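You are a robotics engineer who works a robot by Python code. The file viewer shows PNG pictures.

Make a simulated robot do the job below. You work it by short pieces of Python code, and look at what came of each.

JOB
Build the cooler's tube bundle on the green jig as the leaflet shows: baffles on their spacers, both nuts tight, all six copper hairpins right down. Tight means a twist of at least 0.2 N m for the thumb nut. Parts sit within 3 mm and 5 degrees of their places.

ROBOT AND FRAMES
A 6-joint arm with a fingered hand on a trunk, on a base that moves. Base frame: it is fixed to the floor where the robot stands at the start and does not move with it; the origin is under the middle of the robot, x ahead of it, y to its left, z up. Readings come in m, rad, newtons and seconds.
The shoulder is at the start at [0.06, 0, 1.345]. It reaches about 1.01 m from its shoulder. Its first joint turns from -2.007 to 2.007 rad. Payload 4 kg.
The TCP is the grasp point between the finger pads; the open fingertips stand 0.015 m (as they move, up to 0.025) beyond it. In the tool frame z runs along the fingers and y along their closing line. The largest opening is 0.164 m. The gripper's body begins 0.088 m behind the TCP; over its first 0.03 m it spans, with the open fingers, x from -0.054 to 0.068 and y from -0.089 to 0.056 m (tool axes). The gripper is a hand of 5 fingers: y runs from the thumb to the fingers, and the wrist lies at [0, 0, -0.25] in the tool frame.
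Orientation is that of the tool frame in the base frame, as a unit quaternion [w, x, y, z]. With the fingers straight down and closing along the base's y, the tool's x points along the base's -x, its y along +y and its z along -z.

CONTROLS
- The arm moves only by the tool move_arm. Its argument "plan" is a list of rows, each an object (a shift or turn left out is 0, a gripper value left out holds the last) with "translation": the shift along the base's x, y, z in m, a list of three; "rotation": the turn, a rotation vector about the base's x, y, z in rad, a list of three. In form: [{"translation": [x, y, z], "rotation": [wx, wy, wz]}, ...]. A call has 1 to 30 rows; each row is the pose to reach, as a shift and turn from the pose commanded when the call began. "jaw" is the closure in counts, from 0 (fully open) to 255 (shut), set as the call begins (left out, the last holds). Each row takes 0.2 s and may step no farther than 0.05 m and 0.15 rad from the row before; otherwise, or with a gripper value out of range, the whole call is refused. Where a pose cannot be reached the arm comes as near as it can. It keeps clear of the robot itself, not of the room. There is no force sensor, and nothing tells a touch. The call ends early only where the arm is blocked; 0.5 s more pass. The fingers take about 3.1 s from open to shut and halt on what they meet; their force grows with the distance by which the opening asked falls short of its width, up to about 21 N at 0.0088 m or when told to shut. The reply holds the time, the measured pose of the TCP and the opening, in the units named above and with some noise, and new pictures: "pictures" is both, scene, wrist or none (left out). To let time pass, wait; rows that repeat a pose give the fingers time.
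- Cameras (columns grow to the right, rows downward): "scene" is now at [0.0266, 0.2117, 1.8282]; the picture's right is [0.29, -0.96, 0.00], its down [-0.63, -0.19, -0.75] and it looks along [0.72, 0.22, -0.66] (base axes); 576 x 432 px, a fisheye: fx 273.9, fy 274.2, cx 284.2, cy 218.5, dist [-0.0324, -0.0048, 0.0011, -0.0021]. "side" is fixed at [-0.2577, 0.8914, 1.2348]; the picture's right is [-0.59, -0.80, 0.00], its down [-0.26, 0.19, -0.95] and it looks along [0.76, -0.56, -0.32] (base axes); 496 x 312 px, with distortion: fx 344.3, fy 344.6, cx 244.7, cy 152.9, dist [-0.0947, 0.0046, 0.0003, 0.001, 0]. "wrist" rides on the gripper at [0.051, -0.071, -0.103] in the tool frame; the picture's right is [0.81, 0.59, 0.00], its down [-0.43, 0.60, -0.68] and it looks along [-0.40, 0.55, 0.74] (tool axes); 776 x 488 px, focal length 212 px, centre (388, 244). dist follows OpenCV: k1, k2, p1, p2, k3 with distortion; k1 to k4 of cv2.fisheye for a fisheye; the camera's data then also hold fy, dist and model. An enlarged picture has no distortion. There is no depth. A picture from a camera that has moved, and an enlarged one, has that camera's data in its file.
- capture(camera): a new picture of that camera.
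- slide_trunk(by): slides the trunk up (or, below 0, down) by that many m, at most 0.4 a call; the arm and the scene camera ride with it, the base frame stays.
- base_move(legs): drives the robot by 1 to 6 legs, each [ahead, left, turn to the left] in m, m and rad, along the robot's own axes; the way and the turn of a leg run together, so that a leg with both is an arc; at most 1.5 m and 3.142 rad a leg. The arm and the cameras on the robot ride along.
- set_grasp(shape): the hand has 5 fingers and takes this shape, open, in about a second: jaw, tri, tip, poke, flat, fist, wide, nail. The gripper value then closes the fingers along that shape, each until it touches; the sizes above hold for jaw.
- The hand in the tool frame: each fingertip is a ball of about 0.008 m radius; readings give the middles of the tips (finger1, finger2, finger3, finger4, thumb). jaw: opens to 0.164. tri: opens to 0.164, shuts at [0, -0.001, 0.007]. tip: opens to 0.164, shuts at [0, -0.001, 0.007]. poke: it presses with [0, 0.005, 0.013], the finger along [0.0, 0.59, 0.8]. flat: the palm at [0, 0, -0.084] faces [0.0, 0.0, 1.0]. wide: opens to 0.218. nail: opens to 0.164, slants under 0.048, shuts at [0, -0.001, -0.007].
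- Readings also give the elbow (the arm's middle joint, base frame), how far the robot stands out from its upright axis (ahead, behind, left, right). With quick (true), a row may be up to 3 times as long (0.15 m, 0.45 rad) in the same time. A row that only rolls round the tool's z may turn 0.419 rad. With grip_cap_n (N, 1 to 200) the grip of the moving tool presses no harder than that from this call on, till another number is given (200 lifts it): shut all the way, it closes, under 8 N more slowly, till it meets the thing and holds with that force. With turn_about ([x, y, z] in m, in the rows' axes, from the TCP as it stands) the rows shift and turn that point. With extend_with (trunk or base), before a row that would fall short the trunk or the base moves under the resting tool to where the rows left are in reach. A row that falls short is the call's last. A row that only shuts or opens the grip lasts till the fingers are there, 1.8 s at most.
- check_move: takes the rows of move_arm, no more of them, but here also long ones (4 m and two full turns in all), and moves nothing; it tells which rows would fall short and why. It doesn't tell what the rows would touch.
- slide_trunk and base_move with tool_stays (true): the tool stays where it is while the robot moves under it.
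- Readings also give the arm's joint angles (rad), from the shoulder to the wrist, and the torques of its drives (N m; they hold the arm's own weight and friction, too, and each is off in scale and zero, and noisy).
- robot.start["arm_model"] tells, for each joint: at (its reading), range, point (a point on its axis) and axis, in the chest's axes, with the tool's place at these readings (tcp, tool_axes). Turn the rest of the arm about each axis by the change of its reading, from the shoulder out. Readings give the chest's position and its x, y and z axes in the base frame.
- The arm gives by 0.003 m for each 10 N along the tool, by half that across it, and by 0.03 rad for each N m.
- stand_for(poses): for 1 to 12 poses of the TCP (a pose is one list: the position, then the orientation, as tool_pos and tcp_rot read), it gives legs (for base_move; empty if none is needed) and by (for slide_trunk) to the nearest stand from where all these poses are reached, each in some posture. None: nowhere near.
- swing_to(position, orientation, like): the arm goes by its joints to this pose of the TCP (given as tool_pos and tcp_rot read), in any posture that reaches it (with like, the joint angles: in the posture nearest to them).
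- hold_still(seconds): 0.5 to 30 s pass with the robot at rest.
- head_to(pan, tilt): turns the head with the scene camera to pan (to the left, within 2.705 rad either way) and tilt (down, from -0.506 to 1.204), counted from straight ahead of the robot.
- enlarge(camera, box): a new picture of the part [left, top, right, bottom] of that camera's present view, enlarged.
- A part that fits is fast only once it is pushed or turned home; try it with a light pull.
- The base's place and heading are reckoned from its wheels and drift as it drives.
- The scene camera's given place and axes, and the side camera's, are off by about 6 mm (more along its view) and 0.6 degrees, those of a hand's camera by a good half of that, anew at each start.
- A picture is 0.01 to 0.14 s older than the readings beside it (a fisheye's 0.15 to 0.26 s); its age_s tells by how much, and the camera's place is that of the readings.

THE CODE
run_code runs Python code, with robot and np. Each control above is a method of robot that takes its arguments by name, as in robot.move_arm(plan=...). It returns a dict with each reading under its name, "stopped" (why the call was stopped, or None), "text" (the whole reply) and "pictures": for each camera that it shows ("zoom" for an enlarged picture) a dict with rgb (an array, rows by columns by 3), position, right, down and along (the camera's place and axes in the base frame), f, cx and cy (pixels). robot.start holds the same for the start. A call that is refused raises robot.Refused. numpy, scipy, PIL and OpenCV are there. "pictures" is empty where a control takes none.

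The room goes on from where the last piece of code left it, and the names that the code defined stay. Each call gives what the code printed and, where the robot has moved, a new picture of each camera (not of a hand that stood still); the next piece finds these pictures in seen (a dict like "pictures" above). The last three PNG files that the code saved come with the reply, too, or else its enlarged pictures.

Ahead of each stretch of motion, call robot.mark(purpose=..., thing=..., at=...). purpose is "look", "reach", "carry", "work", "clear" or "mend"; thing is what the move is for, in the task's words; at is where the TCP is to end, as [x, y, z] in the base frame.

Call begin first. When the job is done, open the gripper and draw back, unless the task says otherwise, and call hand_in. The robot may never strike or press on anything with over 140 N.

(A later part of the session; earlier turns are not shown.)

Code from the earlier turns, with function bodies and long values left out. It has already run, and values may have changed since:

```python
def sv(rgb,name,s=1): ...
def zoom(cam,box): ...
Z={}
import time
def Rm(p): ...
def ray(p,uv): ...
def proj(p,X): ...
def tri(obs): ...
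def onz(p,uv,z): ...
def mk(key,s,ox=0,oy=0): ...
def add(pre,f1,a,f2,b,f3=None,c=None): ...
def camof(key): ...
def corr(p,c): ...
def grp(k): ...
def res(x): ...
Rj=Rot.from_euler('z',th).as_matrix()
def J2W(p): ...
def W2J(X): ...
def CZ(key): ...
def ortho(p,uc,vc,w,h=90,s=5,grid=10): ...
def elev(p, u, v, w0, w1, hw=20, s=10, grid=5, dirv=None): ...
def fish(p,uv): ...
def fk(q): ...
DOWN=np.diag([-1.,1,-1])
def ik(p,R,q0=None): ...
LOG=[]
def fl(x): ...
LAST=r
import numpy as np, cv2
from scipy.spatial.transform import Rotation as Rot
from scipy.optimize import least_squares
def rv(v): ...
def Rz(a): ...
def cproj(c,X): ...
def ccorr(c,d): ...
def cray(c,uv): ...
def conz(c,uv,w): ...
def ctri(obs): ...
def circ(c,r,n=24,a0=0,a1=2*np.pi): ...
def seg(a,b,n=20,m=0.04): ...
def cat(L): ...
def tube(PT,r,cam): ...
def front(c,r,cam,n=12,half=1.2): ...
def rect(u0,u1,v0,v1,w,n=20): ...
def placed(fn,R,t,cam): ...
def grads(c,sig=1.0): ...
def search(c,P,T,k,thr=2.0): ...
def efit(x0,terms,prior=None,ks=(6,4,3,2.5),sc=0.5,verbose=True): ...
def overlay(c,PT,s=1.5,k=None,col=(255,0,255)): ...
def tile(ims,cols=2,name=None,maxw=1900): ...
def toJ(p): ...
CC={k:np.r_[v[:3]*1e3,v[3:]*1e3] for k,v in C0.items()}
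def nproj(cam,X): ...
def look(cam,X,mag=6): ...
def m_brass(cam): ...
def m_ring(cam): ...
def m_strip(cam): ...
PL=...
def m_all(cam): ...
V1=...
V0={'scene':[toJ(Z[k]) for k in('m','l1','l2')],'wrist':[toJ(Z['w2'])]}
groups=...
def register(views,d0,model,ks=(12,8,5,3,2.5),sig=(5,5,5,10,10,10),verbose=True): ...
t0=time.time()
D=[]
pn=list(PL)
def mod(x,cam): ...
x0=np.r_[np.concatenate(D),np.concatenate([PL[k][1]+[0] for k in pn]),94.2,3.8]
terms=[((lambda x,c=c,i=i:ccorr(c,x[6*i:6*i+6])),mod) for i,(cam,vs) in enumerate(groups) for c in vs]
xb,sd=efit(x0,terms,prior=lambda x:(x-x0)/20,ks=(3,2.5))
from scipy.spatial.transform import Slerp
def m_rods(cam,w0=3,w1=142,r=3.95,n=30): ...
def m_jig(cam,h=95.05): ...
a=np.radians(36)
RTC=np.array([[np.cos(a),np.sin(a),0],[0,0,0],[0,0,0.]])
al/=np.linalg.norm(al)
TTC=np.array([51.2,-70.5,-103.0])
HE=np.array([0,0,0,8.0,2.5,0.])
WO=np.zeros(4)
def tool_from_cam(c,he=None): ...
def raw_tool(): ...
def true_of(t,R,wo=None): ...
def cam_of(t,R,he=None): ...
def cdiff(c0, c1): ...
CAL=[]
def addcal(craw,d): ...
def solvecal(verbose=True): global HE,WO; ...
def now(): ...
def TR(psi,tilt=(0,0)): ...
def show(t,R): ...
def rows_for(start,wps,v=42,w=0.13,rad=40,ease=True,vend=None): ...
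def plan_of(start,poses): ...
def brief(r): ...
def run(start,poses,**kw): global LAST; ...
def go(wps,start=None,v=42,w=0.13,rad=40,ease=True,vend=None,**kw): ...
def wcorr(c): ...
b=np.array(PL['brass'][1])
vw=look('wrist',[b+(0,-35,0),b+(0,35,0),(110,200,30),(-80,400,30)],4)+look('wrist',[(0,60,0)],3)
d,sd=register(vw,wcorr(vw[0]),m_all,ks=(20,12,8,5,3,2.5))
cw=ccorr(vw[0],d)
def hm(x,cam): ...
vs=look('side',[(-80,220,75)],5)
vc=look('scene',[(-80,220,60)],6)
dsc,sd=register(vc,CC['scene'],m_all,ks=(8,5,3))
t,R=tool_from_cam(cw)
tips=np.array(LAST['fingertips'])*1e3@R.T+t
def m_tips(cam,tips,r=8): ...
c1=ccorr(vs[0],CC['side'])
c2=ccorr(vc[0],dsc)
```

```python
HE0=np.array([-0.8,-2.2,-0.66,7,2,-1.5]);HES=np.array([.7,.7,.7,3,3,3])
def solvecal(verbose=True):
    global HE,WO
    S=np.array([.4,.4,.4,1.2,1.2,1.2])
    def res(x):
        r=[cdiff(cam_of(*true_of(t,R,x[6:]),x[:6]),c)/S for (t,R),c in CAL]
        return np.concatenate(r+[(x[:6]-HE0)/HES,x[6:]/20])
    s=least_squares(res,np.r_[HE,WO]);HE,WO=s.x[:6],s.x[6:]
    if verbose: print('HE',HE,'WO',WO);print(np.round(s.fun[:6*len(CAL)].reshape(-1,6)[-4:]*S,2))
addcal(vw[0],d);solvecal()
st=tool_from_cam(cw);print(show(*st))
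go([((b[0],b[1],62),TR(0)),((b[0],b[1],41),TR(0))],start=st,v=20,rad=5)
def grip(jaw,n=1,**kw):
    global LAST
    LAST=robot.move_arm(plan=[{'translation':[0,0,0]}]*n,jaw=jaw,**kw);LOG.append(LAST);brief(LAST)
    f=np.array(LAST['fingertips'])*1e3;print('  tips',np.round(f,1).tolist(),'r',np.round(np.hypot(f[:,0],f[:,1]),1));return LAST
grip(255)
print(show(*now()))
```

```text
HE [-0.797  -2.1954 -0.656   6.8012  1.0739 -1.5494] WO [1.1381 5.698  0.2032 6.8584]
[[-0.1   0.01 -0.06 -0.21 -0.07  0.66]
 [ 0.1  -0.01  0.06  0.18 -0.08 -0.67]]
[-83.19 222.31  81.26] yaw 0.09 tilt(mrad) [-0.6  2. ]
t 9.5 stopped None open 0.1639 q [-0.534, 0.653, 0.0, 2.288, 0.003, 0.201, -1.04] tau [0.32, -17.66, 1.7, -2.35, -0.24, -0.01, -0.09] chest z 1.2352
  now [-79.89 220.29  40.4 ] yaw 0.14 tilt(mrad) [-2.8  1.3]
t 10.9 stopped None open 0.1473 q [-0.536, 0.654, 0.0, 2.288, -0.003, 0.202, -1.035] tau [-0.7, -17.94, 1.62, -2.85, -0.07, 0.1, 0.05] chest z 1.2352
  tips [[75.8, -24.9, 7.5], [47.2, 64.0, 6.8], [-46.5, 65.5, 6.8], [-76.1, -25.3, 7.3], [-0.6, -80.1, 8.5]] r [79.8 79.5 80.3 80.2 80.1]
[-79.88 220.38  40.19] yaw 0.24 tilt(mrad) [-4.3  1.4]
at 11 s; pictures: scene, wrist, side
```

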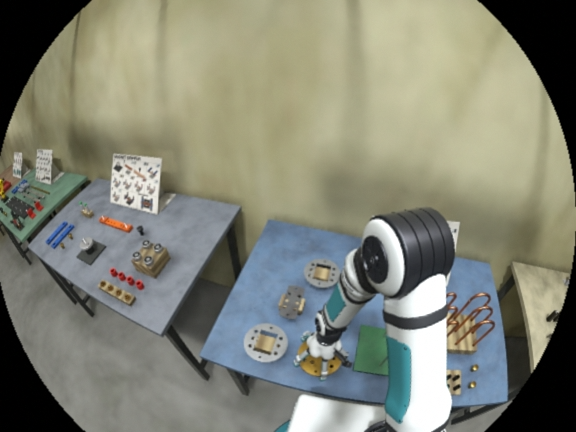

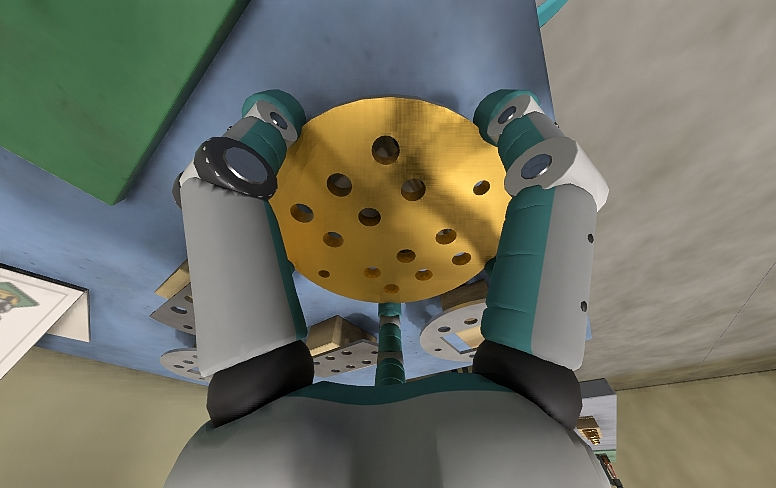

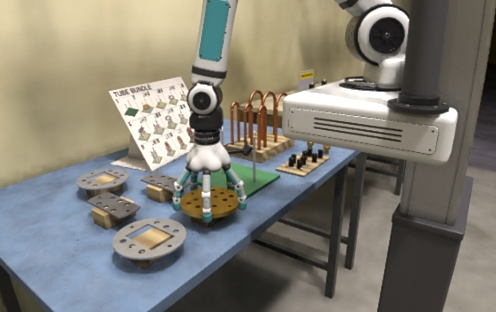

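```python
def intool(c):
    n=ccorr({'R':RTC,'t':TTC},HE);q=dict(c);q.update(R=n['R'],t=n['t']);return q
def wzoom(pts_tool,mag=4):
    n=ccorr({'R':RTC,'t':TTC,'f':212.5,'cx':388,'cy':244},HE);out=[];w=776/mag;h=488/mag
    for a in cproj(n,np.array(pts_tool,float)):
        x=int(np.clip(a[0]-w/2,0,776-w));y=int(np.clip(a[1]-h/2,0,488-h))
        c=toJ(robot.enlarge(camera='wrist',box=[x,y,min(776,x+int(np.ceil(w))),min(488,y+int(np.ceil(h)))])['pictures']['zoom']);c['cam']='wrist';out.append(c)
    return out
def pose6(x,t0,R0): return np.asarray(t0,float)+x[:3],rv(x[3:6]*1e-3)@R0
def fitpose(cams,model,t0,R0,ks=(12,8,5,3,2.5),sig=(10,10,10,100,100,100),verbose=True):
    def mf(x,cam):
        t,R=pose6(x,t0,R0);return placed(model,R,t,cam)
    x,sd=efit(np.zeros(6),[((lambda x,c=c:c),mf) for c in cams],prior=lambda x:x/np.array(sig),ks=ks,verbose=verbose)
    if verbose: print('  sd',sd)
    return pose6(x,t0,R0)
def showp(t,R):
    ps=np.arctan2(R[1,0]-R[0,1],R[0,0]+R[1,1]);return f"{np.round(t,2)} yaw(mrad) {ps*1e3:.1f} tilt(mrad) {np.round(Rot.from_matrix(R@Rz(-ps)).as_rotvec()[:2]*1e3,1)}"
def m_brass(cam): return cat([circ((0,0,0),74.85,60)]+[circ((u,0,0),4.32,24) for u in(-60,60)]+[circ((u,v,0),6.62,16) for u in(-30,0,30) for v in(-45,-20,20,45)])
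def rel(T,P): return T[1].T@(np.asarray(P[0],float)-T[0]),T[1].T@P[1]
def comp(T,P): return T[0]+T[1]@P[0],T[1]@P[1]
def tool_for(G,Pgoal):
    R=Pgoal[1]@G[1].T;return np.asarray(Pgoal[0],float)-R@G[0],R
T=now();G=rel(T,(b,np.eye(3)))
vw=wzoom([(20,-25,0),(-20,25,0)],3);G=fitpose([intool(c) for c in vw],m_brass,*G,ks=(20,12,8,5,3));print('in hand',G[0],showp(*comp(T,G)))
robot.mark(purpose='carry',thing='brass tube sheet onto the rods',at=fl(J2W((0,0,85))))
go([(T[0]+(0,0,25),TR(0))],v=12)
T=now();vw=wzoom([(20,-25,0),(-20,25,0)],3);G=fitpose([intool(c) for c in vw],m_brass,*G,ks=(20,12,8,5,3));print('in hand',G[0],showp(*comp(T,G)))
print(np.array(LAST['fingertips'])*1e3)
vs=look('side',[(-80,220,70)],5)
tile([overlay(intool(c),placed(m_brass,G[1],G[0],TTC),1.2,k=3) for c in vw]+[cv2.resize(vs[0]['rgb'],None,fx=1.8,fy=1.8)],2,'a.png');
```

```text
fit: [(197, 200, 0.09), (205, 207, 0.09)]
  sd [0.0127 0.0157 0.022  0.3954 0.3828 0.2494]
in hand [ 0.313  -0.3984  1.0942] [-80.19 219.98  39.09] yaw(mrad) 0.5 tilt(mrad) [-2.1 -1.9]
t 12.2 stopped None open 0.1462 q [-0.534, 0.572, 0.0, 2.32, 0.019, 0.244, -1.049] tau [0.19, -22.69, 1.55, -4.9, -0.23, 0.14, -0.12] chest z 1.2338
  now [-79.34 222.24  64.97] yaw -0.33 tilt(mrad) [4.6 0.3]
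 fit: [(183, 194, 0.09), (197, 200, 0.09)]
  sd [0.0135 0.0179 0.0238 0.4146 0.404  0.2649]
in hand [ 0.2648 -0.0724  1.7048] [-79.6  222.18  63.27] yaw(mrad) -12.7 tilt(mrad) [ 8.6 -3.3]
[[ 75.8 -24.9   7.5]
 [ 47.2  64.    6.8]
 [-46.5  65.5   6.8]
 [-76.1 -25.3   7.3]
 [ -0.6 -80.1   8.5]]
at 12 s; pictures: scene, wrist, side, a.png
```

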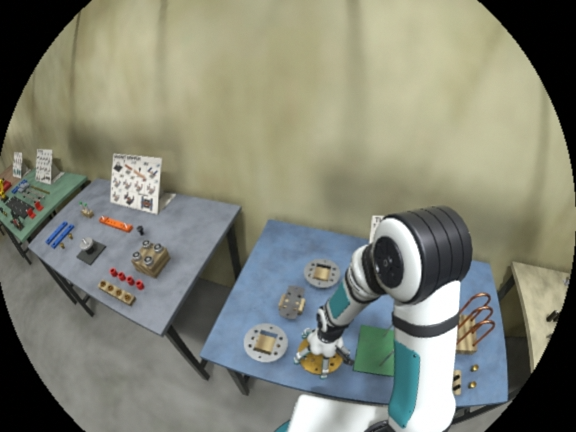

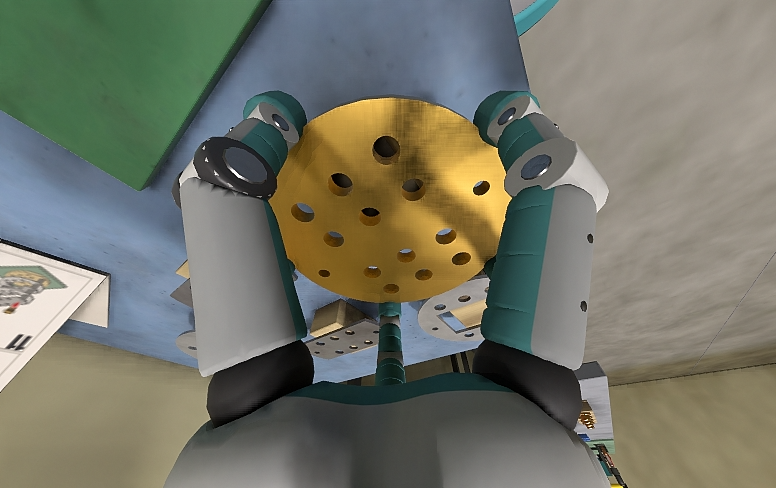

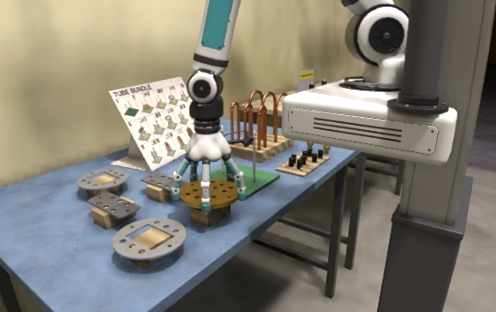

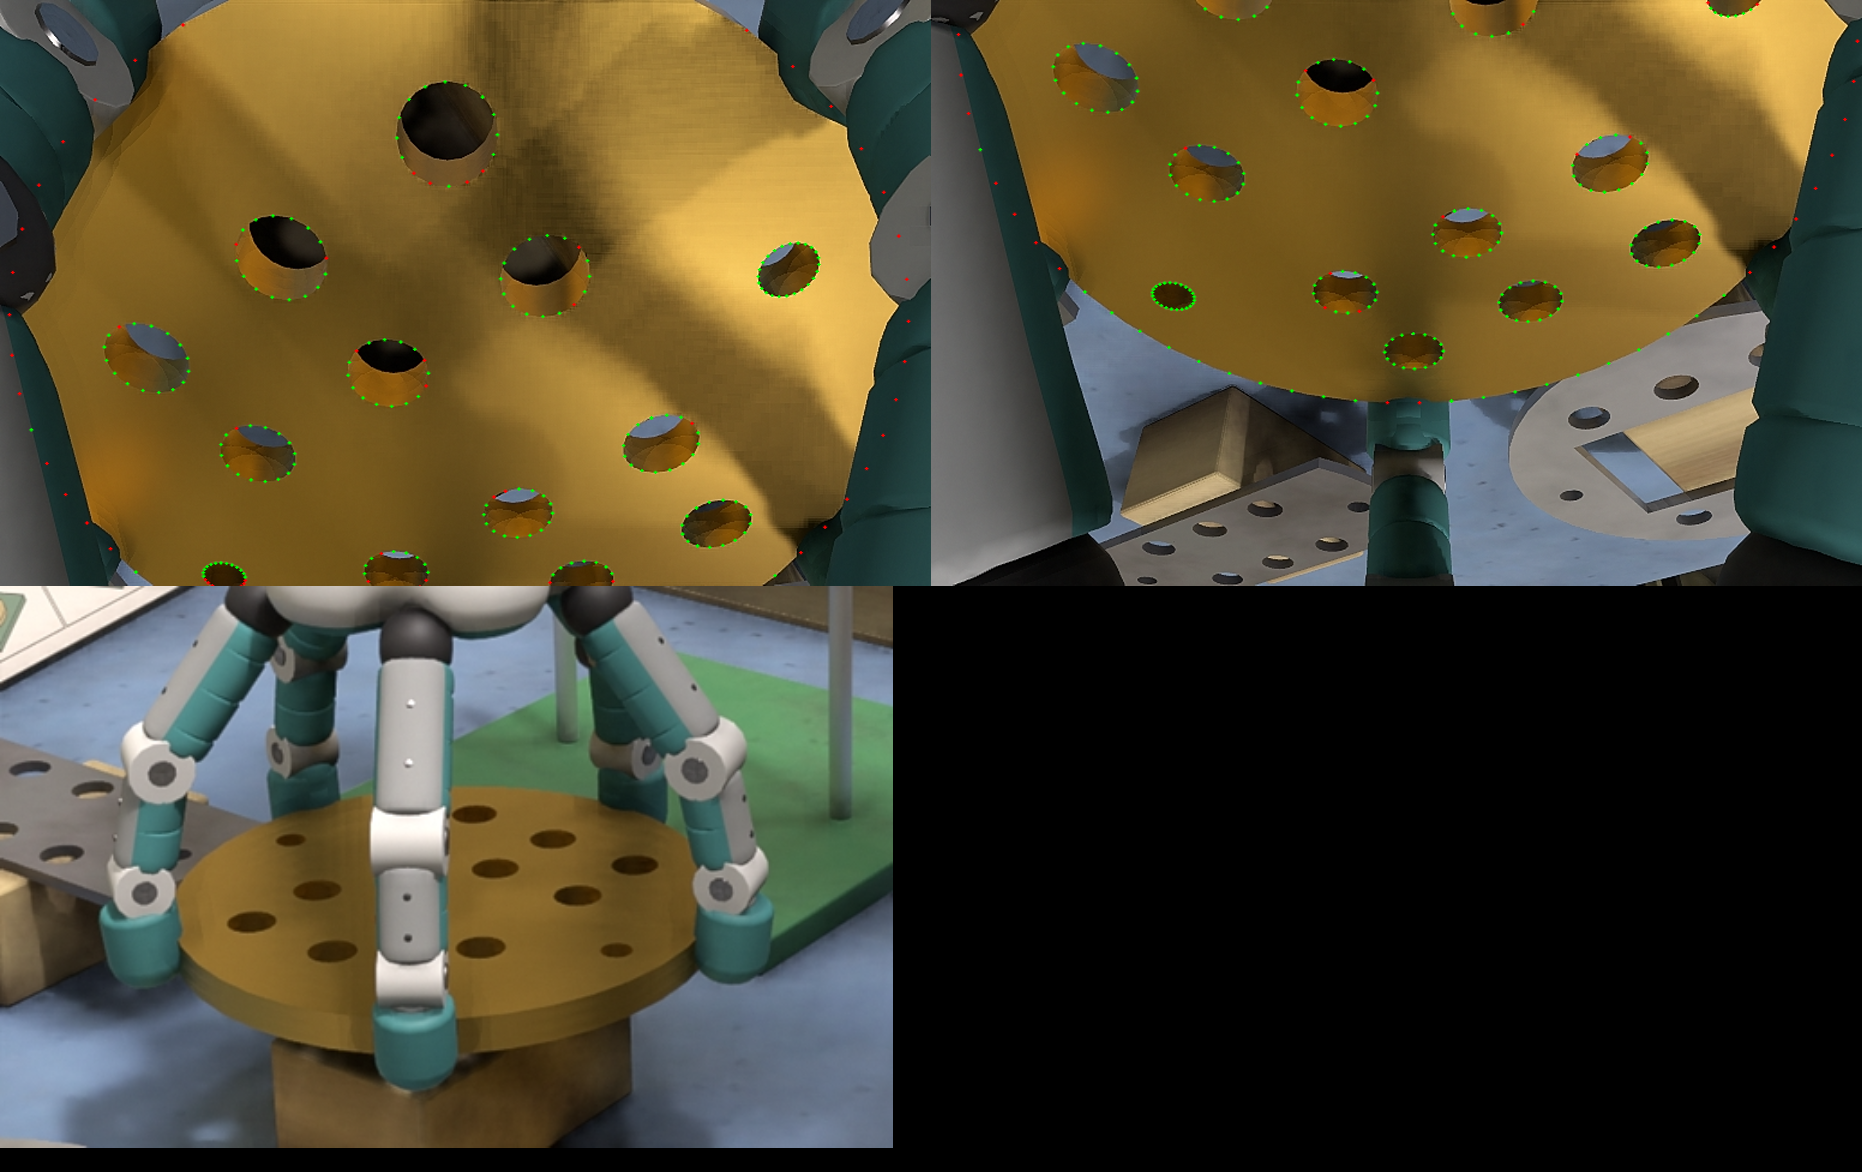

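```python
CMD=None
_run=run
def run(start,poses,**kw):
    global CMD
    if CMD is None: CMD=start
    CMD=(CMD[0]+poses[-1][0]-start[0],poses[-1][1]@start[1].T@CMD[1])
    r=_run(start,poses,**kw);T=now();print('  aim',show(*poses[-1]),'| now-cmd',np.round(T[0]-CMD[0],2),np.round(Rot.from_matrix(T[1]@CMD[1].T).as_rotvec()*1e3,1));return r
tg=tool_for(G,((0,0,175),np.eye(3)));print(show(*tg))
go([((-70,190,170),tg[1]),((-45,110,196),tg[1]),(tg[0]+(0,0,16),tg[1]),tg],v=32,rad=25)
def m_static(excl=()):
    def f(cam): return cat([m_jig(cam),m_rods(cam)]+[placed(PL[k][0],np.eye(3),np.array(PL[k][1],float),cam) for k in PL if k not in excl])
    return f
PL.pop('brass')
vw=wzoom([(20,-25,0),(-20,25,0)],3);G=fitpose([intool(c) for c in vw],m_brass,*G,ks=(12,8,5,3));T=now();Pp=comp(T,G);print('in hand',G[0],showp(*Pp))
vs=look('side',[(0,0,160)],5)+look('side',[(0,0,40)],5);vc=look('scene',[(0,0,120)],6)
tile([overlay(ccorr(vs[0],CC['side']),cat([placed(m_brass,Pp[1],Pp[0],vs[0]['t']),m_rods(vs[0]['t'])]),1.9),overlay(ccorr(vc[0],dsc),cat([placed(m_brass,Pp[1],Pp[0],vc[0]['t']),m_rods(vc[0]['t']),m_jig(0)]),1.5)],2,'a.png');
```

```text
[  0.27   0.08 176.7 ] yaw 0.40 tilt(mrad) [-4.1  3.6]
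t 15.4 stopped None open 0.0956 q [0.091, 0.305, 0.0, 2.271, -0.003, 0.562, -1.662] tau [-0.53, -16.85, 1.56, -6.46, -0.31, 0.0, -0.03] chest z 1.2341
  now [  1.01  -1.63 177.19] yaw 0.17 tilt(mrad) [-2.9 -2.6]
  aim [  0.27   0.08 176.7 ] yaw 0.40 tilt(mrad) [-4.1  3.6] | now-cmd [ 0.31 -1.61  0.46] [ 1.1 -5.7 -4.1]
 fit: [(22, 37, 0.86), (20, 38, 0.94)]
  sd [0.054  0.1094 0.1479 1.6791 2.1651 1.1908]
in hand [ 0.0059 -0.3865  1.6238] [  0.47  -1.88 175.64] yaw(mrad) 15.2 tilt(mrad) [-14.1  48.5]
at 19 s; pictures: scene, wrist, side, a.png
```

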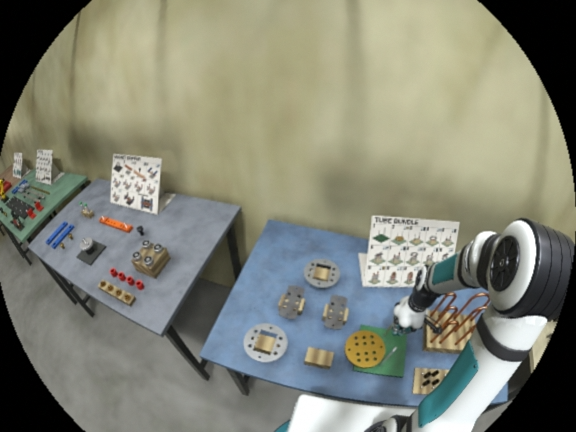

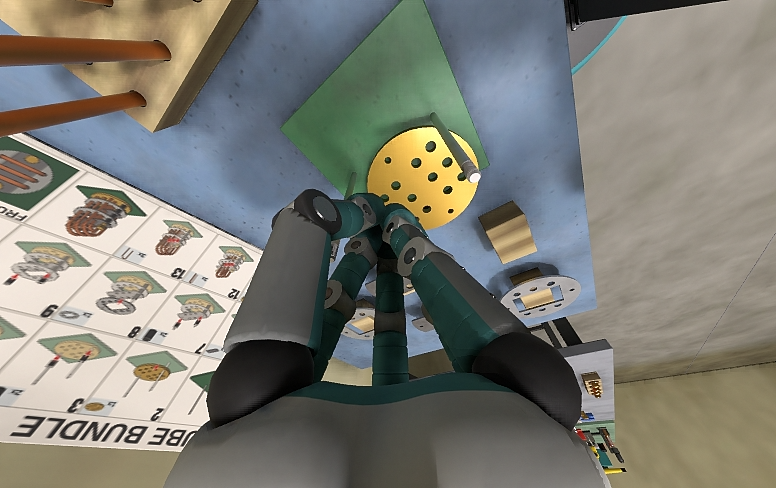

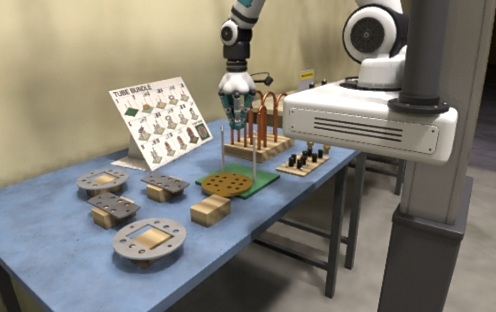

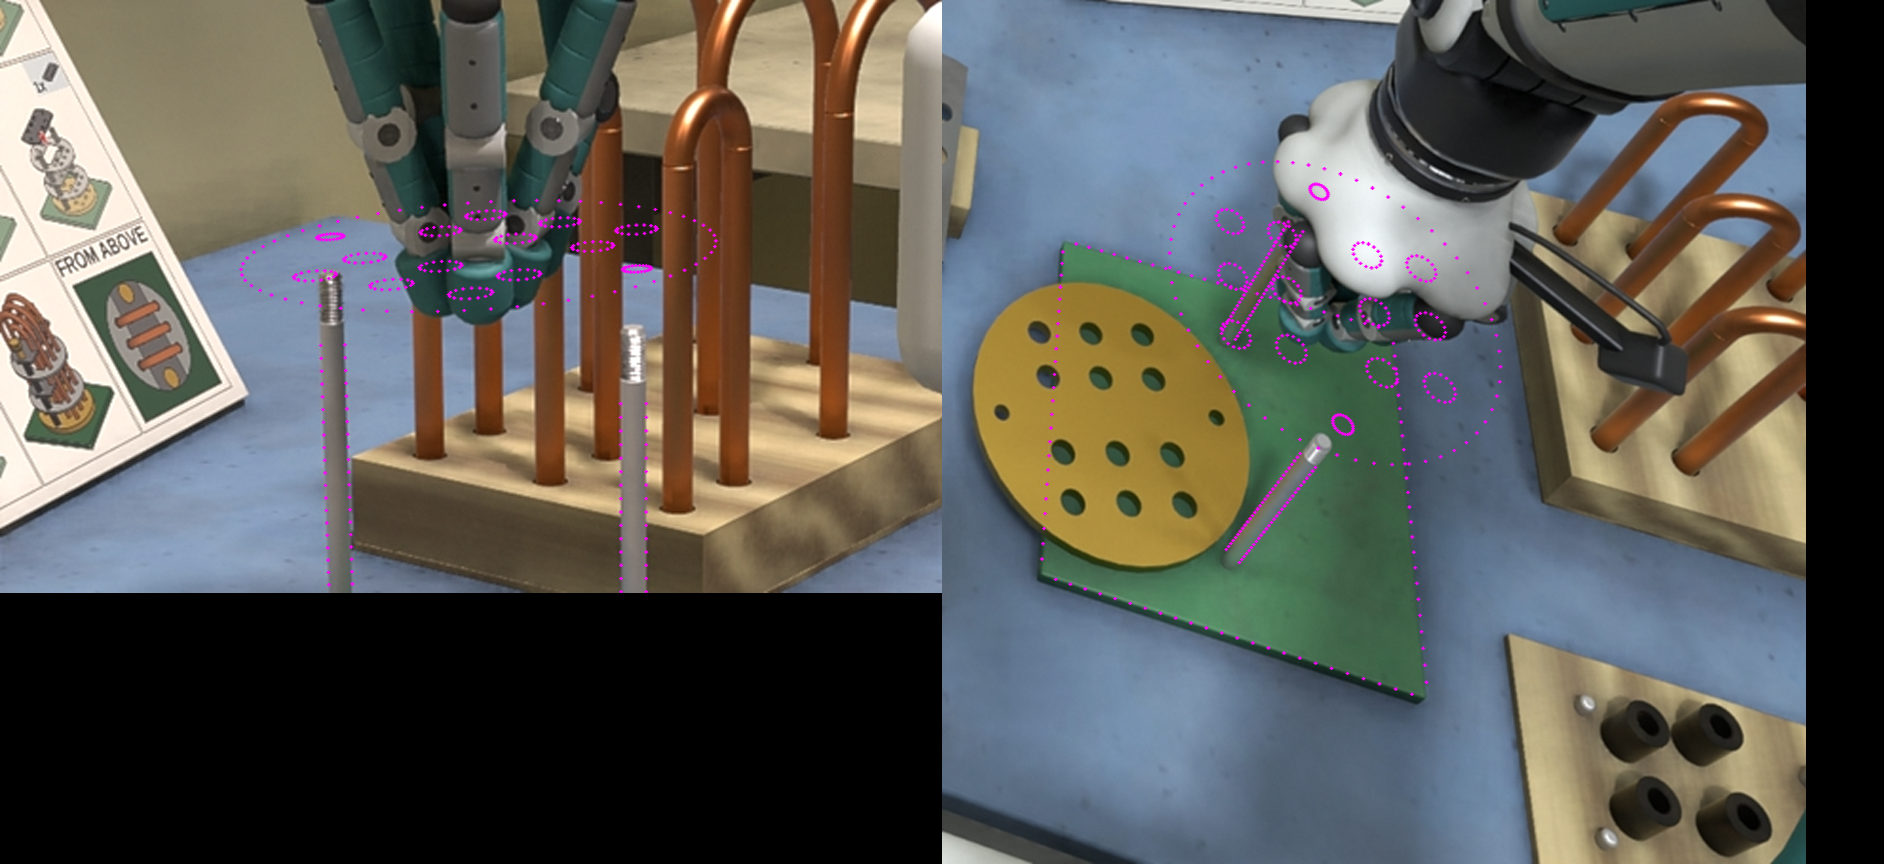

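```python
vs=look('side',[(0,0,110),(0,30,10),(-15,75,10),(-80,220,15)],6);vc=look('scene',[(-10,60,10),(-80,310,35),(190,290,35)],6)
vw=look('wrist',[(-15,75,10),(0,-40,0),(-60,0,100),(-80,400,30),(-80,220,20)],4)
ms=m_static()
dsd,_=register(vs,CC['side'],ms,ks=(4,3));print(dsd-CC['side'])
dsc,_=register(vc,CC['scene'],ms,ks=(10,6,4,3));print(dsc)
dw,sd=register(vw,wcorr(vw[0]),ms,ks=(12,8,5,3));print(dw,wcorr(vw[0]),sd)
c=ccorr(vc[0],dsc);sv(c['rgb'],'a.png',1.5)
cw=ccorr(vw[0],dw);print(show(*tool_from_cam(cw)),show(*now()))
tile([overlay(ccorr(v,dw),ms(cw['t']),1.2,k=3) for v in vw[:2]]+[overlay(ccorr(v,CC['side']),ms(v['t']),1.85,k=3) for v in vs[1:3]],2,'b.png');
```

```text
fit: [(108, 110, 0.18), (126, 132, 0.18), (112, 117, 0.16), (61, 62, 0.21)]
[-0.3031 -0.0221  0.7569 -0.0597  0.2619 -0.0151]
 fit: [(294, 310, 0.28), (439, 455, 0.21), (610, 639, 0.18)]
[-4.1394 -3.3197 -4.6989 13.2298  2.579  -7.4736]
 fit: [(70, 71, 0.08), (71, 83, 0.08), (63, 74, 0.07), (200, 202, 0.14), (109, 110, 0.14)]
[ 0.8819  2.177   2.9941  7.6113  6.3797 -7.5369] [ 1.      1.8485  2.7749  6.7779  5.6964 -6.6159] [0.0442 0.0842 0.0416 0.1807 0.1181 0.1296]
[  0.68  -1.26 177.35] yaw 0.22 tilt(mrad) [-3.6 -1.5] [  0.47  -1.49 177.36] yaw 0.16 tilt(mrad) [-2.9 -1.9]
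at 19 s; pictures: a.png, b.png
```

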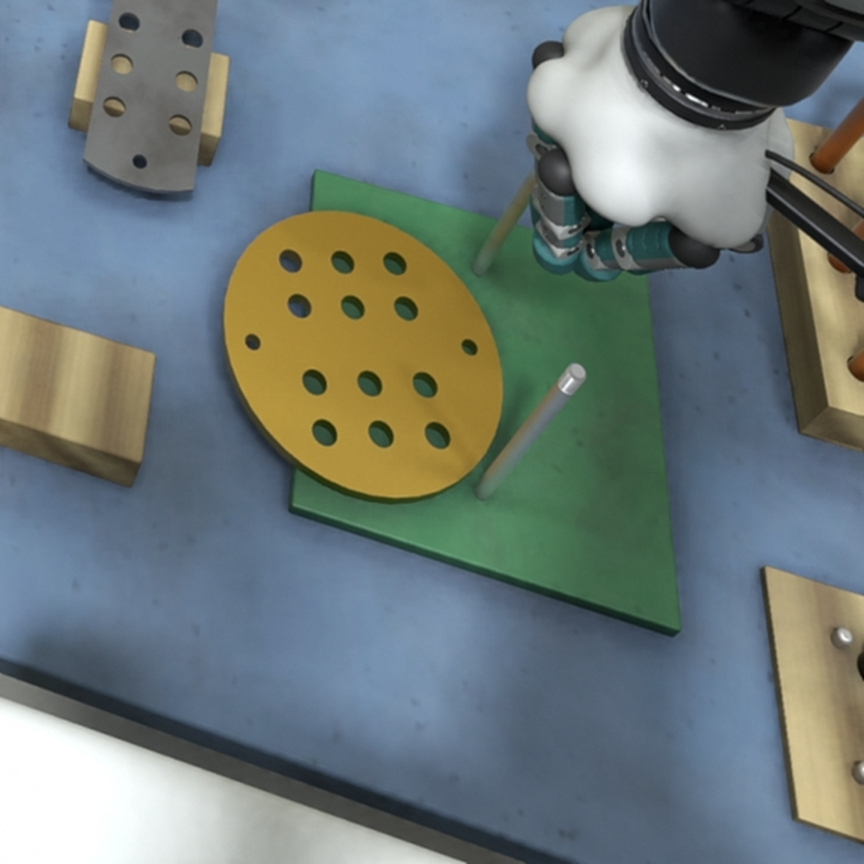

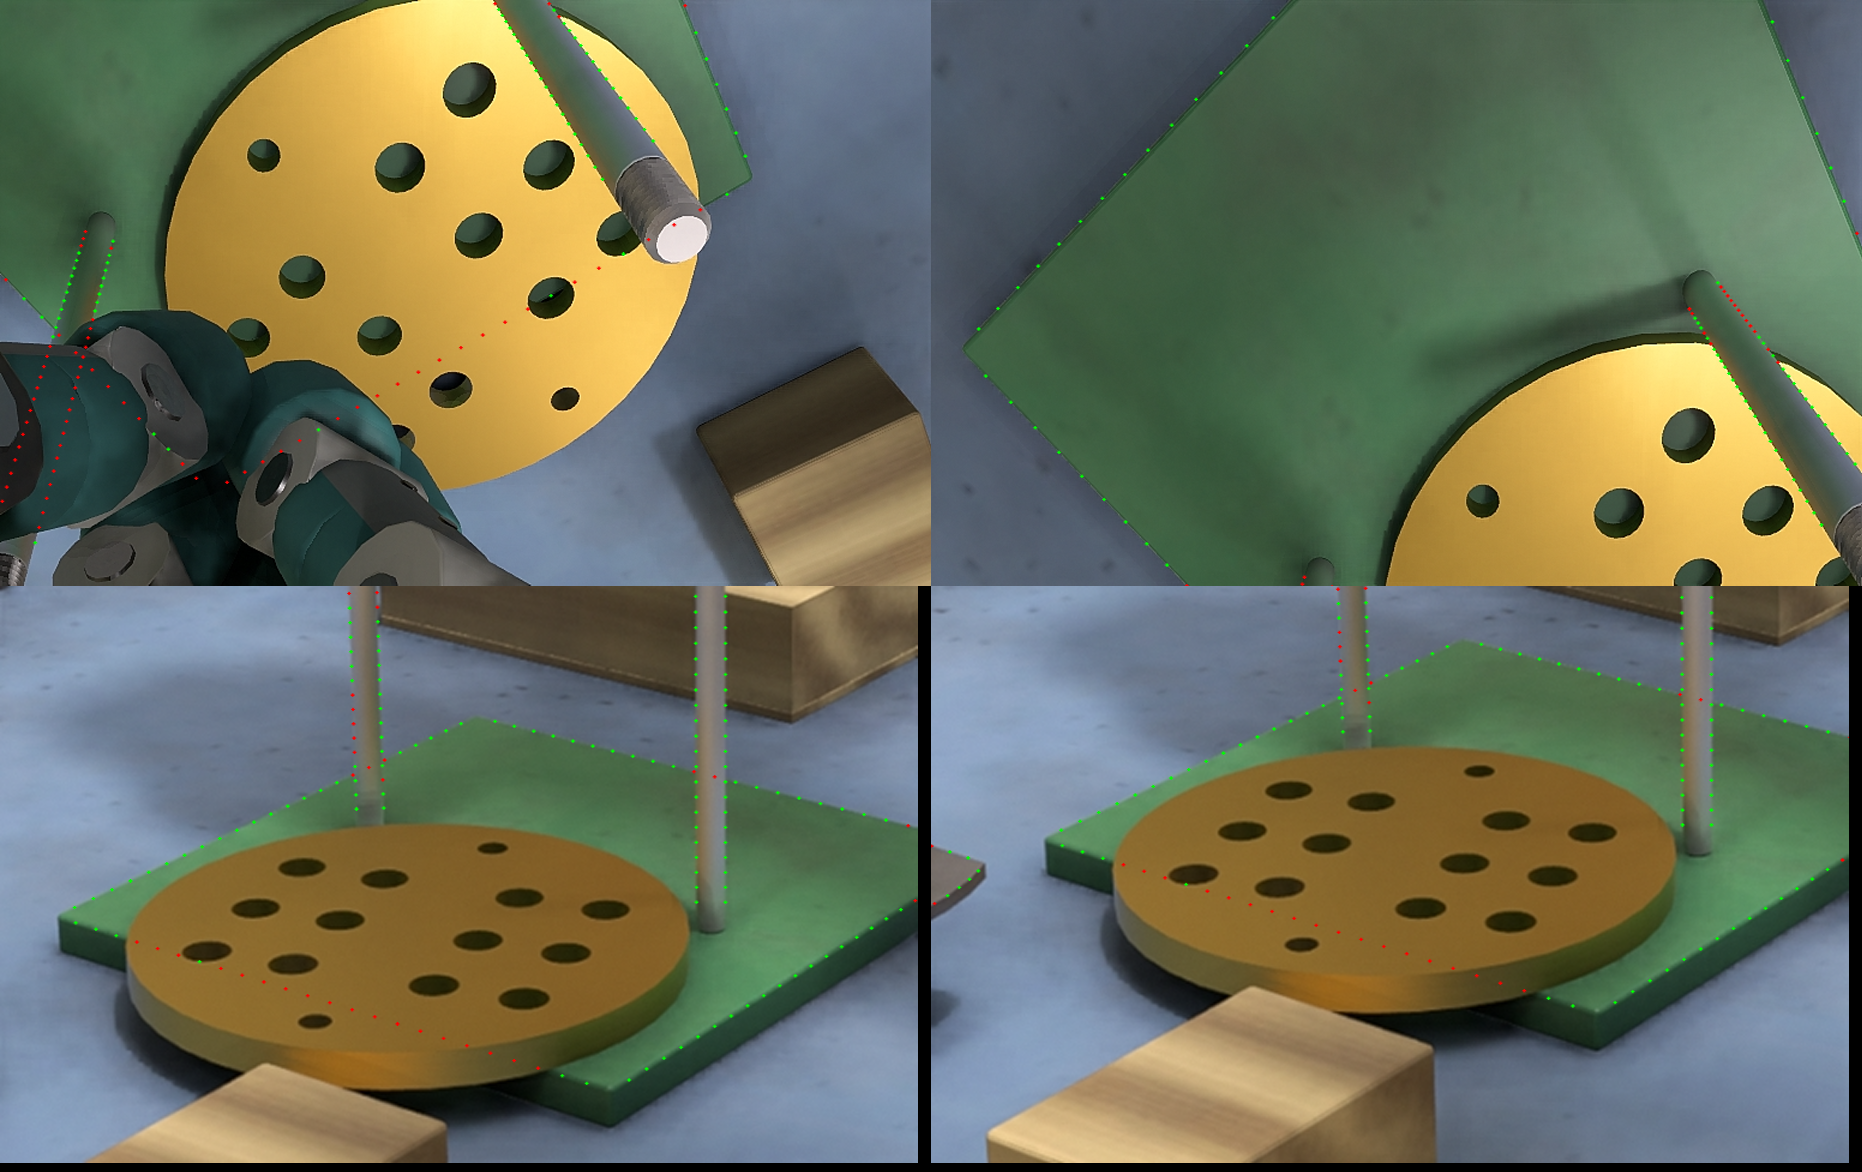

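```python
addcal(vw[0],dw);solvecal()
c=ccorr(vc[0],dsc)
A=conz(c,(252/1.5,342/1.5),10.5);B=conz(c,(470/1.5,347/1.5),10.5);print(A,B)
cams=[ccorr(vw[0],dw),c,ccorr(vs[2],CC['side'])]
Pb=fitpose(cams,m_brass,(A+B)/2,Rz(np.arctan2(*(A-B)[[1,0]])),ks=(8,5,3));print(showp(*Pb))
for u in(-60,60):
    d=np.array([u,0])-Pb[0][:2];print(np.linalg.norm(d),np.degrees(np.arctan2(d[1],d[0])))
# brass block corners
print([conz(c,(x/1.5,y/1.5),28.75) for x,y in[(155,353),(138,462)]])
# close look at rod tip
tile([cv2.resize(v['rgb'],None,fx=1.2,fy=1.2) for v in look('wrist',[(-60,0,156)],8)]+[cv2.resize(v['rgb'],None,fx=1.85,fy=1.85) for v in look('side',[(0,0,200)],6)],2,'a.png');
```

```text
HE [-0.7984 -2.1965 -0.6547  7.0651  1.1539 -1.69  ] WO [1.234  5.7961 0.2252 7.0725]
[[-0.03 -0.12 -0.15 -0.47 -0.29  0.96]
 [ 0.11 -0.09  0.01 -0.09 -0.31 -0.37]
 [-0.08  0.21  0.14  0.57  0.46 -0.62]]
[-23.5745 123.5649  10.5   ] [ 8.976   7.1908 10.5   ]
 fit: [(239, 243, 0.2), (300, 300, 0.32), (300, 300, 0.24)]
  sd [0.0165 0.0159 0.0192 0.4639 0.5161 0.3715]
[-7.16 65.68 10.74] yaw(mrad) 1842.8 tilt(mrad) [ 0.3 -0.6]
84.29620452185766 -128.82063142487925
93.93240101922241 -44.361723378951226
[array([-52.7847, 175.9401,  28.75  ]), array([-108.3726,  176.9581,   28.75  ])]
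at 19 s; pictures: a.png
```

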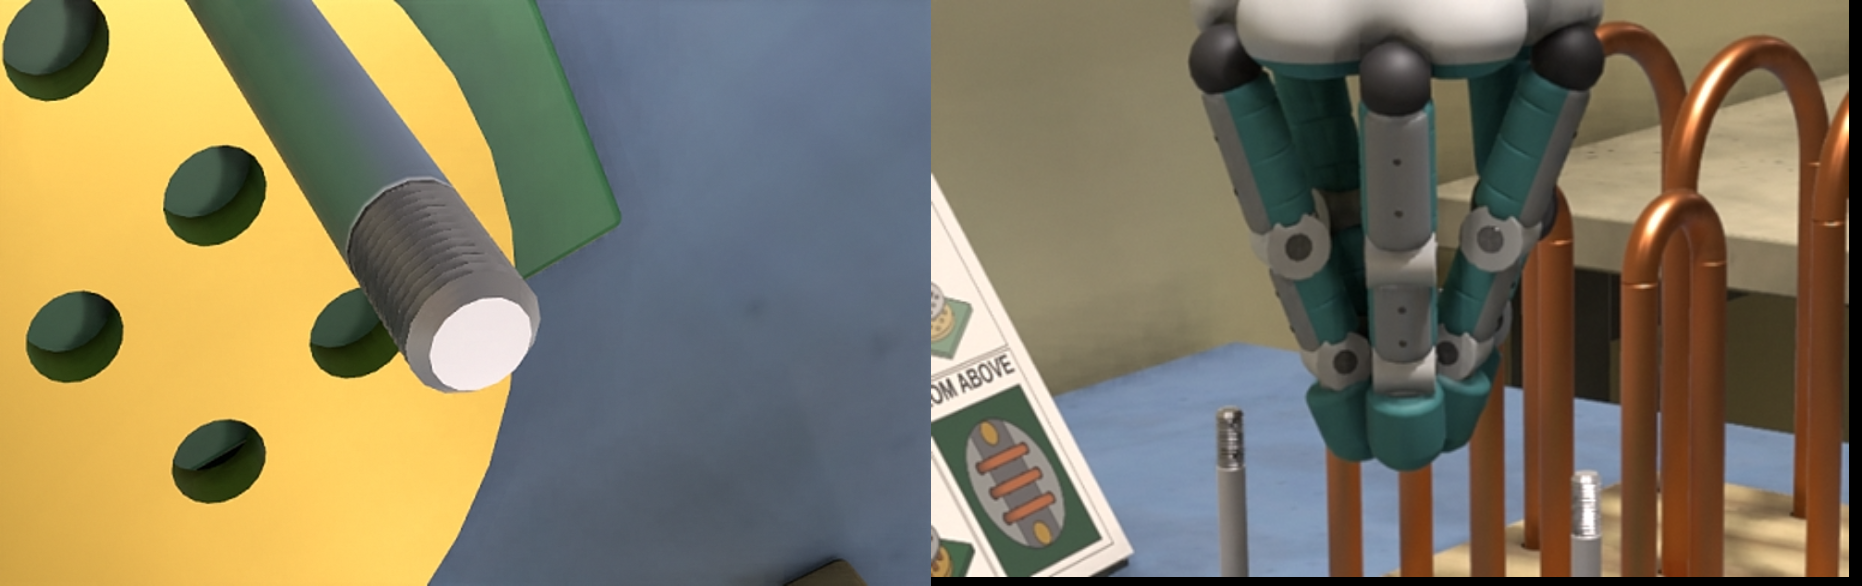

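```python
robot.mark(purpose='mend',thing='brass tube sheet that slipped onto the jig',at=fl(J2W((Pb[0][0],Pb[0][1],16))))
ps=np.degrees(1.8428)-180;x,y=Pb[0][:2]
T=now()
go([((0,15,196),TR(ps*0.25)),((x,y,196),TR(ps)),((x,y,28),TR(ps))],v=30,w=0.14,rad=12,jaw=0)
print(np.array(LAST['fingertips'])*1e3)
def m_with(*parts):
    def f(cam): return cat([m_static()(cam)]+[placed(mm,P_[1],P_[0],cam) for mm,P_ in parts])
    return f
vw=wzoom([(20,-25,17),(-20,25,17)],3)+look('wrist',[(110,200,30),(-95,95,0)],3)
mm=m_with((m_brass,Pb))
dw,sd=register(vw,wcorr(vw[0]),mm,ks=(20,12,8,5,3));print(dw,wcorr(vw[0]),sd)
addcal(vw[0],dw);solvecal();cw=ccorr(vw[0],dw);print(show(*tool_from_cam(cw)),show(*now()))
vs=look('side',[(x,y,40)],4.5)
tile([overlay(ccorr(v,dw),mm(cw['t']),1.2,k=3) for v in vw[:3]]+[cv2.resize(vs[0]['rgb'],None,fx=1.85,fy=1.85)],2,'a.png');
```

```text
t 22.7 stopped None open 0.1635 q [-0.082, 0.71, 0.0, 2.213, -0.007, 0.213, -0.188] tau [-0.18, -19.22, 1.53, -2.36, -0.24, 0.03, -0.05] chest z 1.2335
  now [-6.08 65.76 28.19] yaw -73.97 tilt(mrad) [-2.  -2.9]
  aim [-7.16 65.68 28.  ] yaw -74.42 tilt(mrad) [0. 0.] | now-cmd [ 1.38 -1.39  0.86] [-7.1 -5.5  3.7]
[[ 85.6 -27.9   5.6]
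 [ 53.8  72.9   5.4]
 [-53.2  72.7   7.4]
 [-86.6 -28.    5.3]
 [ -0.4 -90.3   6.8]]
 fit: [(224, 229, 0.12), (269, 273, 0.13), (270, 270, 0.09), (31, 42, 0.25)]
[ 3.746  -3.9799 -1.825   7.505   5.8289 -6.7462] [ 4.2362 -2.9463 -1.6633  7.0576  5.9442 -6.8932] [0.0199 0.0269 0.0177 0.1749 0.112  0.0768]
HE [-1.4055 -2.2587 -0.7144  7.1727  0.9647 -1.4773] WO [0.7245 6.2306 0.0775 7.3219]
[[-0.04 -0.02 -0.26 -0.58 -0.27  0.94]
 [ 0.04  0.07 -0.04 -0.2  -0.28 -0.4 ]
 [-0.12  0.33  0.05  0.46  0.48 -0.65]
 [-0.08 -0.4   0.23  0.34 -0.09  0.12]]
[-6.81 66.17 27.57] yaw -73.97 tilt(mrad) [-1.9 -2.6] [-6.6  66.2  28.04] yaw -73.96 tilt(mrad) [-2.  -2.9]
at 23 s; pictures: scene, wrist, side, a.png
```

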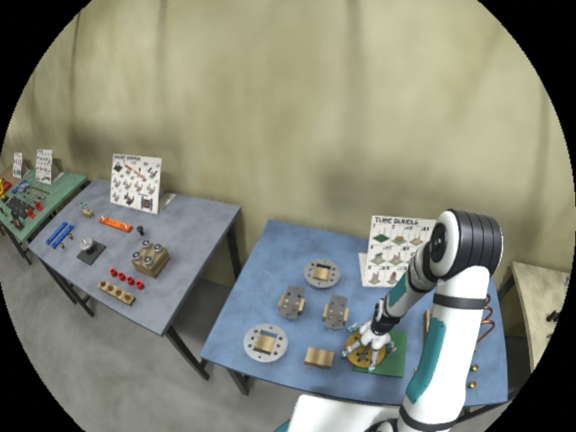

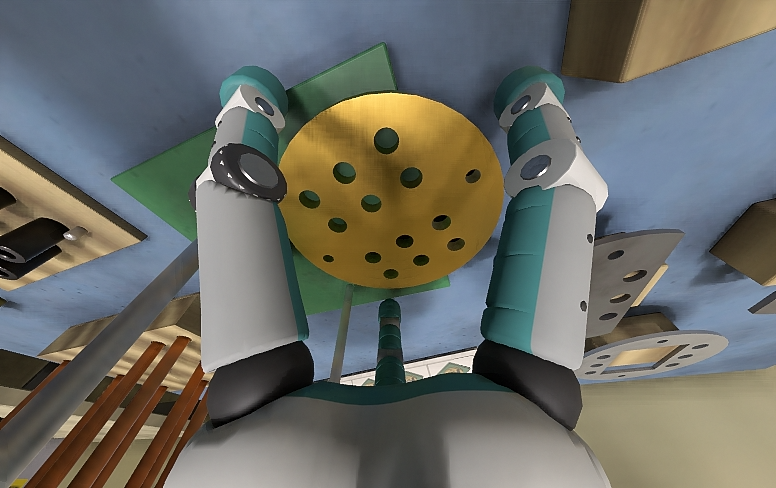

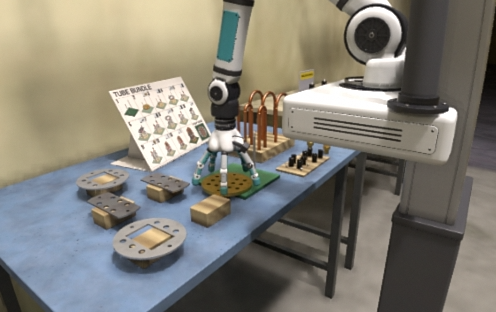

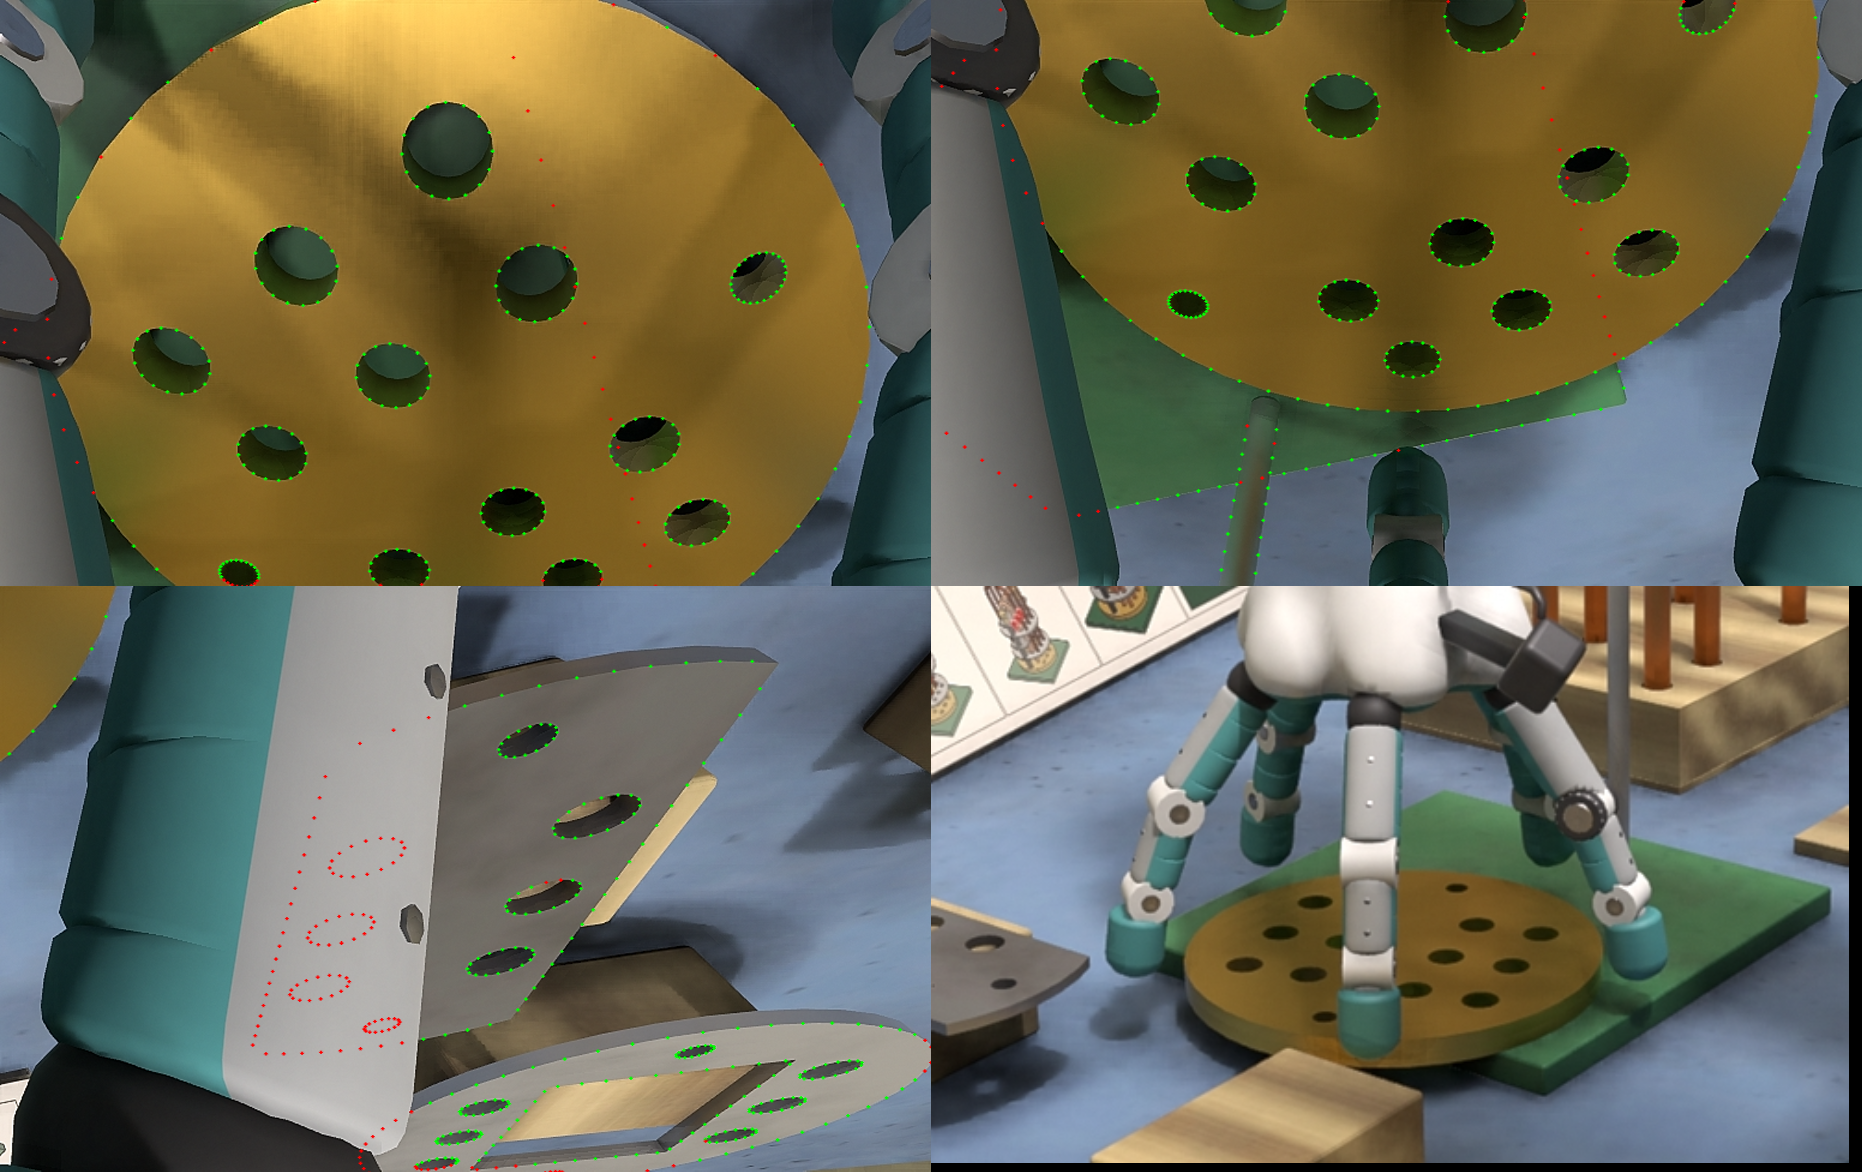

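```python
st=tool_from_cam(cw)
go([((x,y,15.8),TR(ps))],start=st,v=10)
grip(255,n=2)
def meas_in(model,G0,ks=(12,8,5,3),pts=[(20,-25,0),(-20,25,0)],mag=3,verbose=False):
    global vw
    vw=wzoom([np.array(p)+(0,0,G0[0][2]) for p in pts],mag);G=fitpose([intool(c) for c in vw],model,*G0,ks=ks,verbose=verbose)
    print('   in hand',np.round(G[0],2),'rot',np.round(Rot.from_matrix(G[1]@G0[1].T).as_rotvec()*1e3,1),'world',showp(*comp(now(),G)));return G
T=now();G=meas_in(m_brass,rel(T,Pb),verbose=True)
go([(T[0]+(0,0,6),T[1])],v=6)
G=meas_in(m_brass,G)
for i in range(2):
    r=robot.hold_still(seconds=0.5);brief(r);G=meas_in(m_brass,G)
print(np.array(r['fingertips'])*1e3)
vs=look('side',[(x,y,30)],6);sv(vs[0]['rgb'],'a.png',3)
```

```text
t 23.5 stopped None open 0.1635 q [-0.077, 0.745, 0.0, 2.201, 0.031, 0.195, -0.223] tau [-0.8, -19.65, 1.91, -2.28, -0.26, 0.0, -0.02] chest z 1.2335
  now [-7.83 67.95 16.44] yaw -74.51 tilt(mrad) [4.6 0.7]
  aim [-7.16 65.68 15.8 ] yaw -74.42 tilt(mrad) [0. 0.] | now-cmd [-0.02  1.29  0.89] [-2.4 -4.5  2.1]
t 25.2 stopped None open 0.1449 q [-0.077, 0.745, 0.0, 2.201, 0.033, 0.197, -0.223] tau [-0.04, -18.6, 1.79, -2.71, -0.3, 0.24, -0.01] chest z 1.2334
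  tips [[75.2, -24.6, 6.8], [46.8, 65.0, 6.6], [-48.3, 65.2, 6.3], [-75.7, -24.6, 6.7], [0.8, -78.9, 7.6]] r [79.1 80.1 81.1 79.6 78.9]
 fit: [(196, 198, 0.09), (219, 219, 0.1)]
  sd [0.0123 0.0154 0.0222 0.4065 0.3941 0.2542]
   in hand [-0.61  0.31  5.51] rot [ 1.2 -1.4  1. ] world [-7.4 67.6 11.1] yaw(mrad) 1841.8 tilt(mrad) [-1.3  0.2]
t 25.8 stopped None open 0.1441 q [-0.077, 0.738, 0.0, 2.203, 0.028, 0.202, -0.22] tau [-0.43, -24.27, 1.56, -3.98, -0.27, 0.2, -0.01] chest z 1.2345
  now [-7.4  66.07 16.92] yaw -74.59 tilt(mrad) [5.7 5.5]
  aim [-7.84 68.08 22.62] yaw -74.55 tilt(mrad) [4.9 2.1] | now-cmd [ 0.41 -0.59 -4.63] [-1.3  0.4  0.8]
   in hand [-0.72  0.24  6.06] rot [-1.9 -0.1  0.4] world [-7.   65.47 10.85] yaw(mrad) 1840.7 tilt(mrad) [-0.1  1.7]
t 26.3 stopped None open 0.1441 q [-0.077, 0.738, 0.0, 2.203, 0.028, 0.202, -0.218] tau [-0.3, -24.29, 1.74, -4.39, -0.22, 0.08, -0.04] chest z 1.2347
   in hand [-0.72  0.24  6.06] rot [-0. -0.  0.] world [-6.88 65.66 11.19] yaw(mrad) 1841.1 tilt(mrad) [-0.4  1.2]
t 26.8 stopped None open 0.1441 q [-0.077, 0.738, 0.0, 2.203, 0.028, 0.202, -0.22] tau [-0.27, -23.95, 1.52, -4.37, -0.16, 0.05, -0.05] chest z 1.2347
   in hand [-0.72  0.24  6.06] rot [0. 0. 0.] world [-6.74 65.72 11.21] yaw(mrad) 1841.1 tilt(mrad) [-0.4  1.1]
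[[ 75.2 -24.6   6.8]
 [ 46.8  65.    6.6]
 [-48.3  65.2   6.3]
 [-75.7 -24.6   6.7]
 [  0.1 -78.9   8.4]]
at 27 s; pictures: scene, wrist, side, a.png
```

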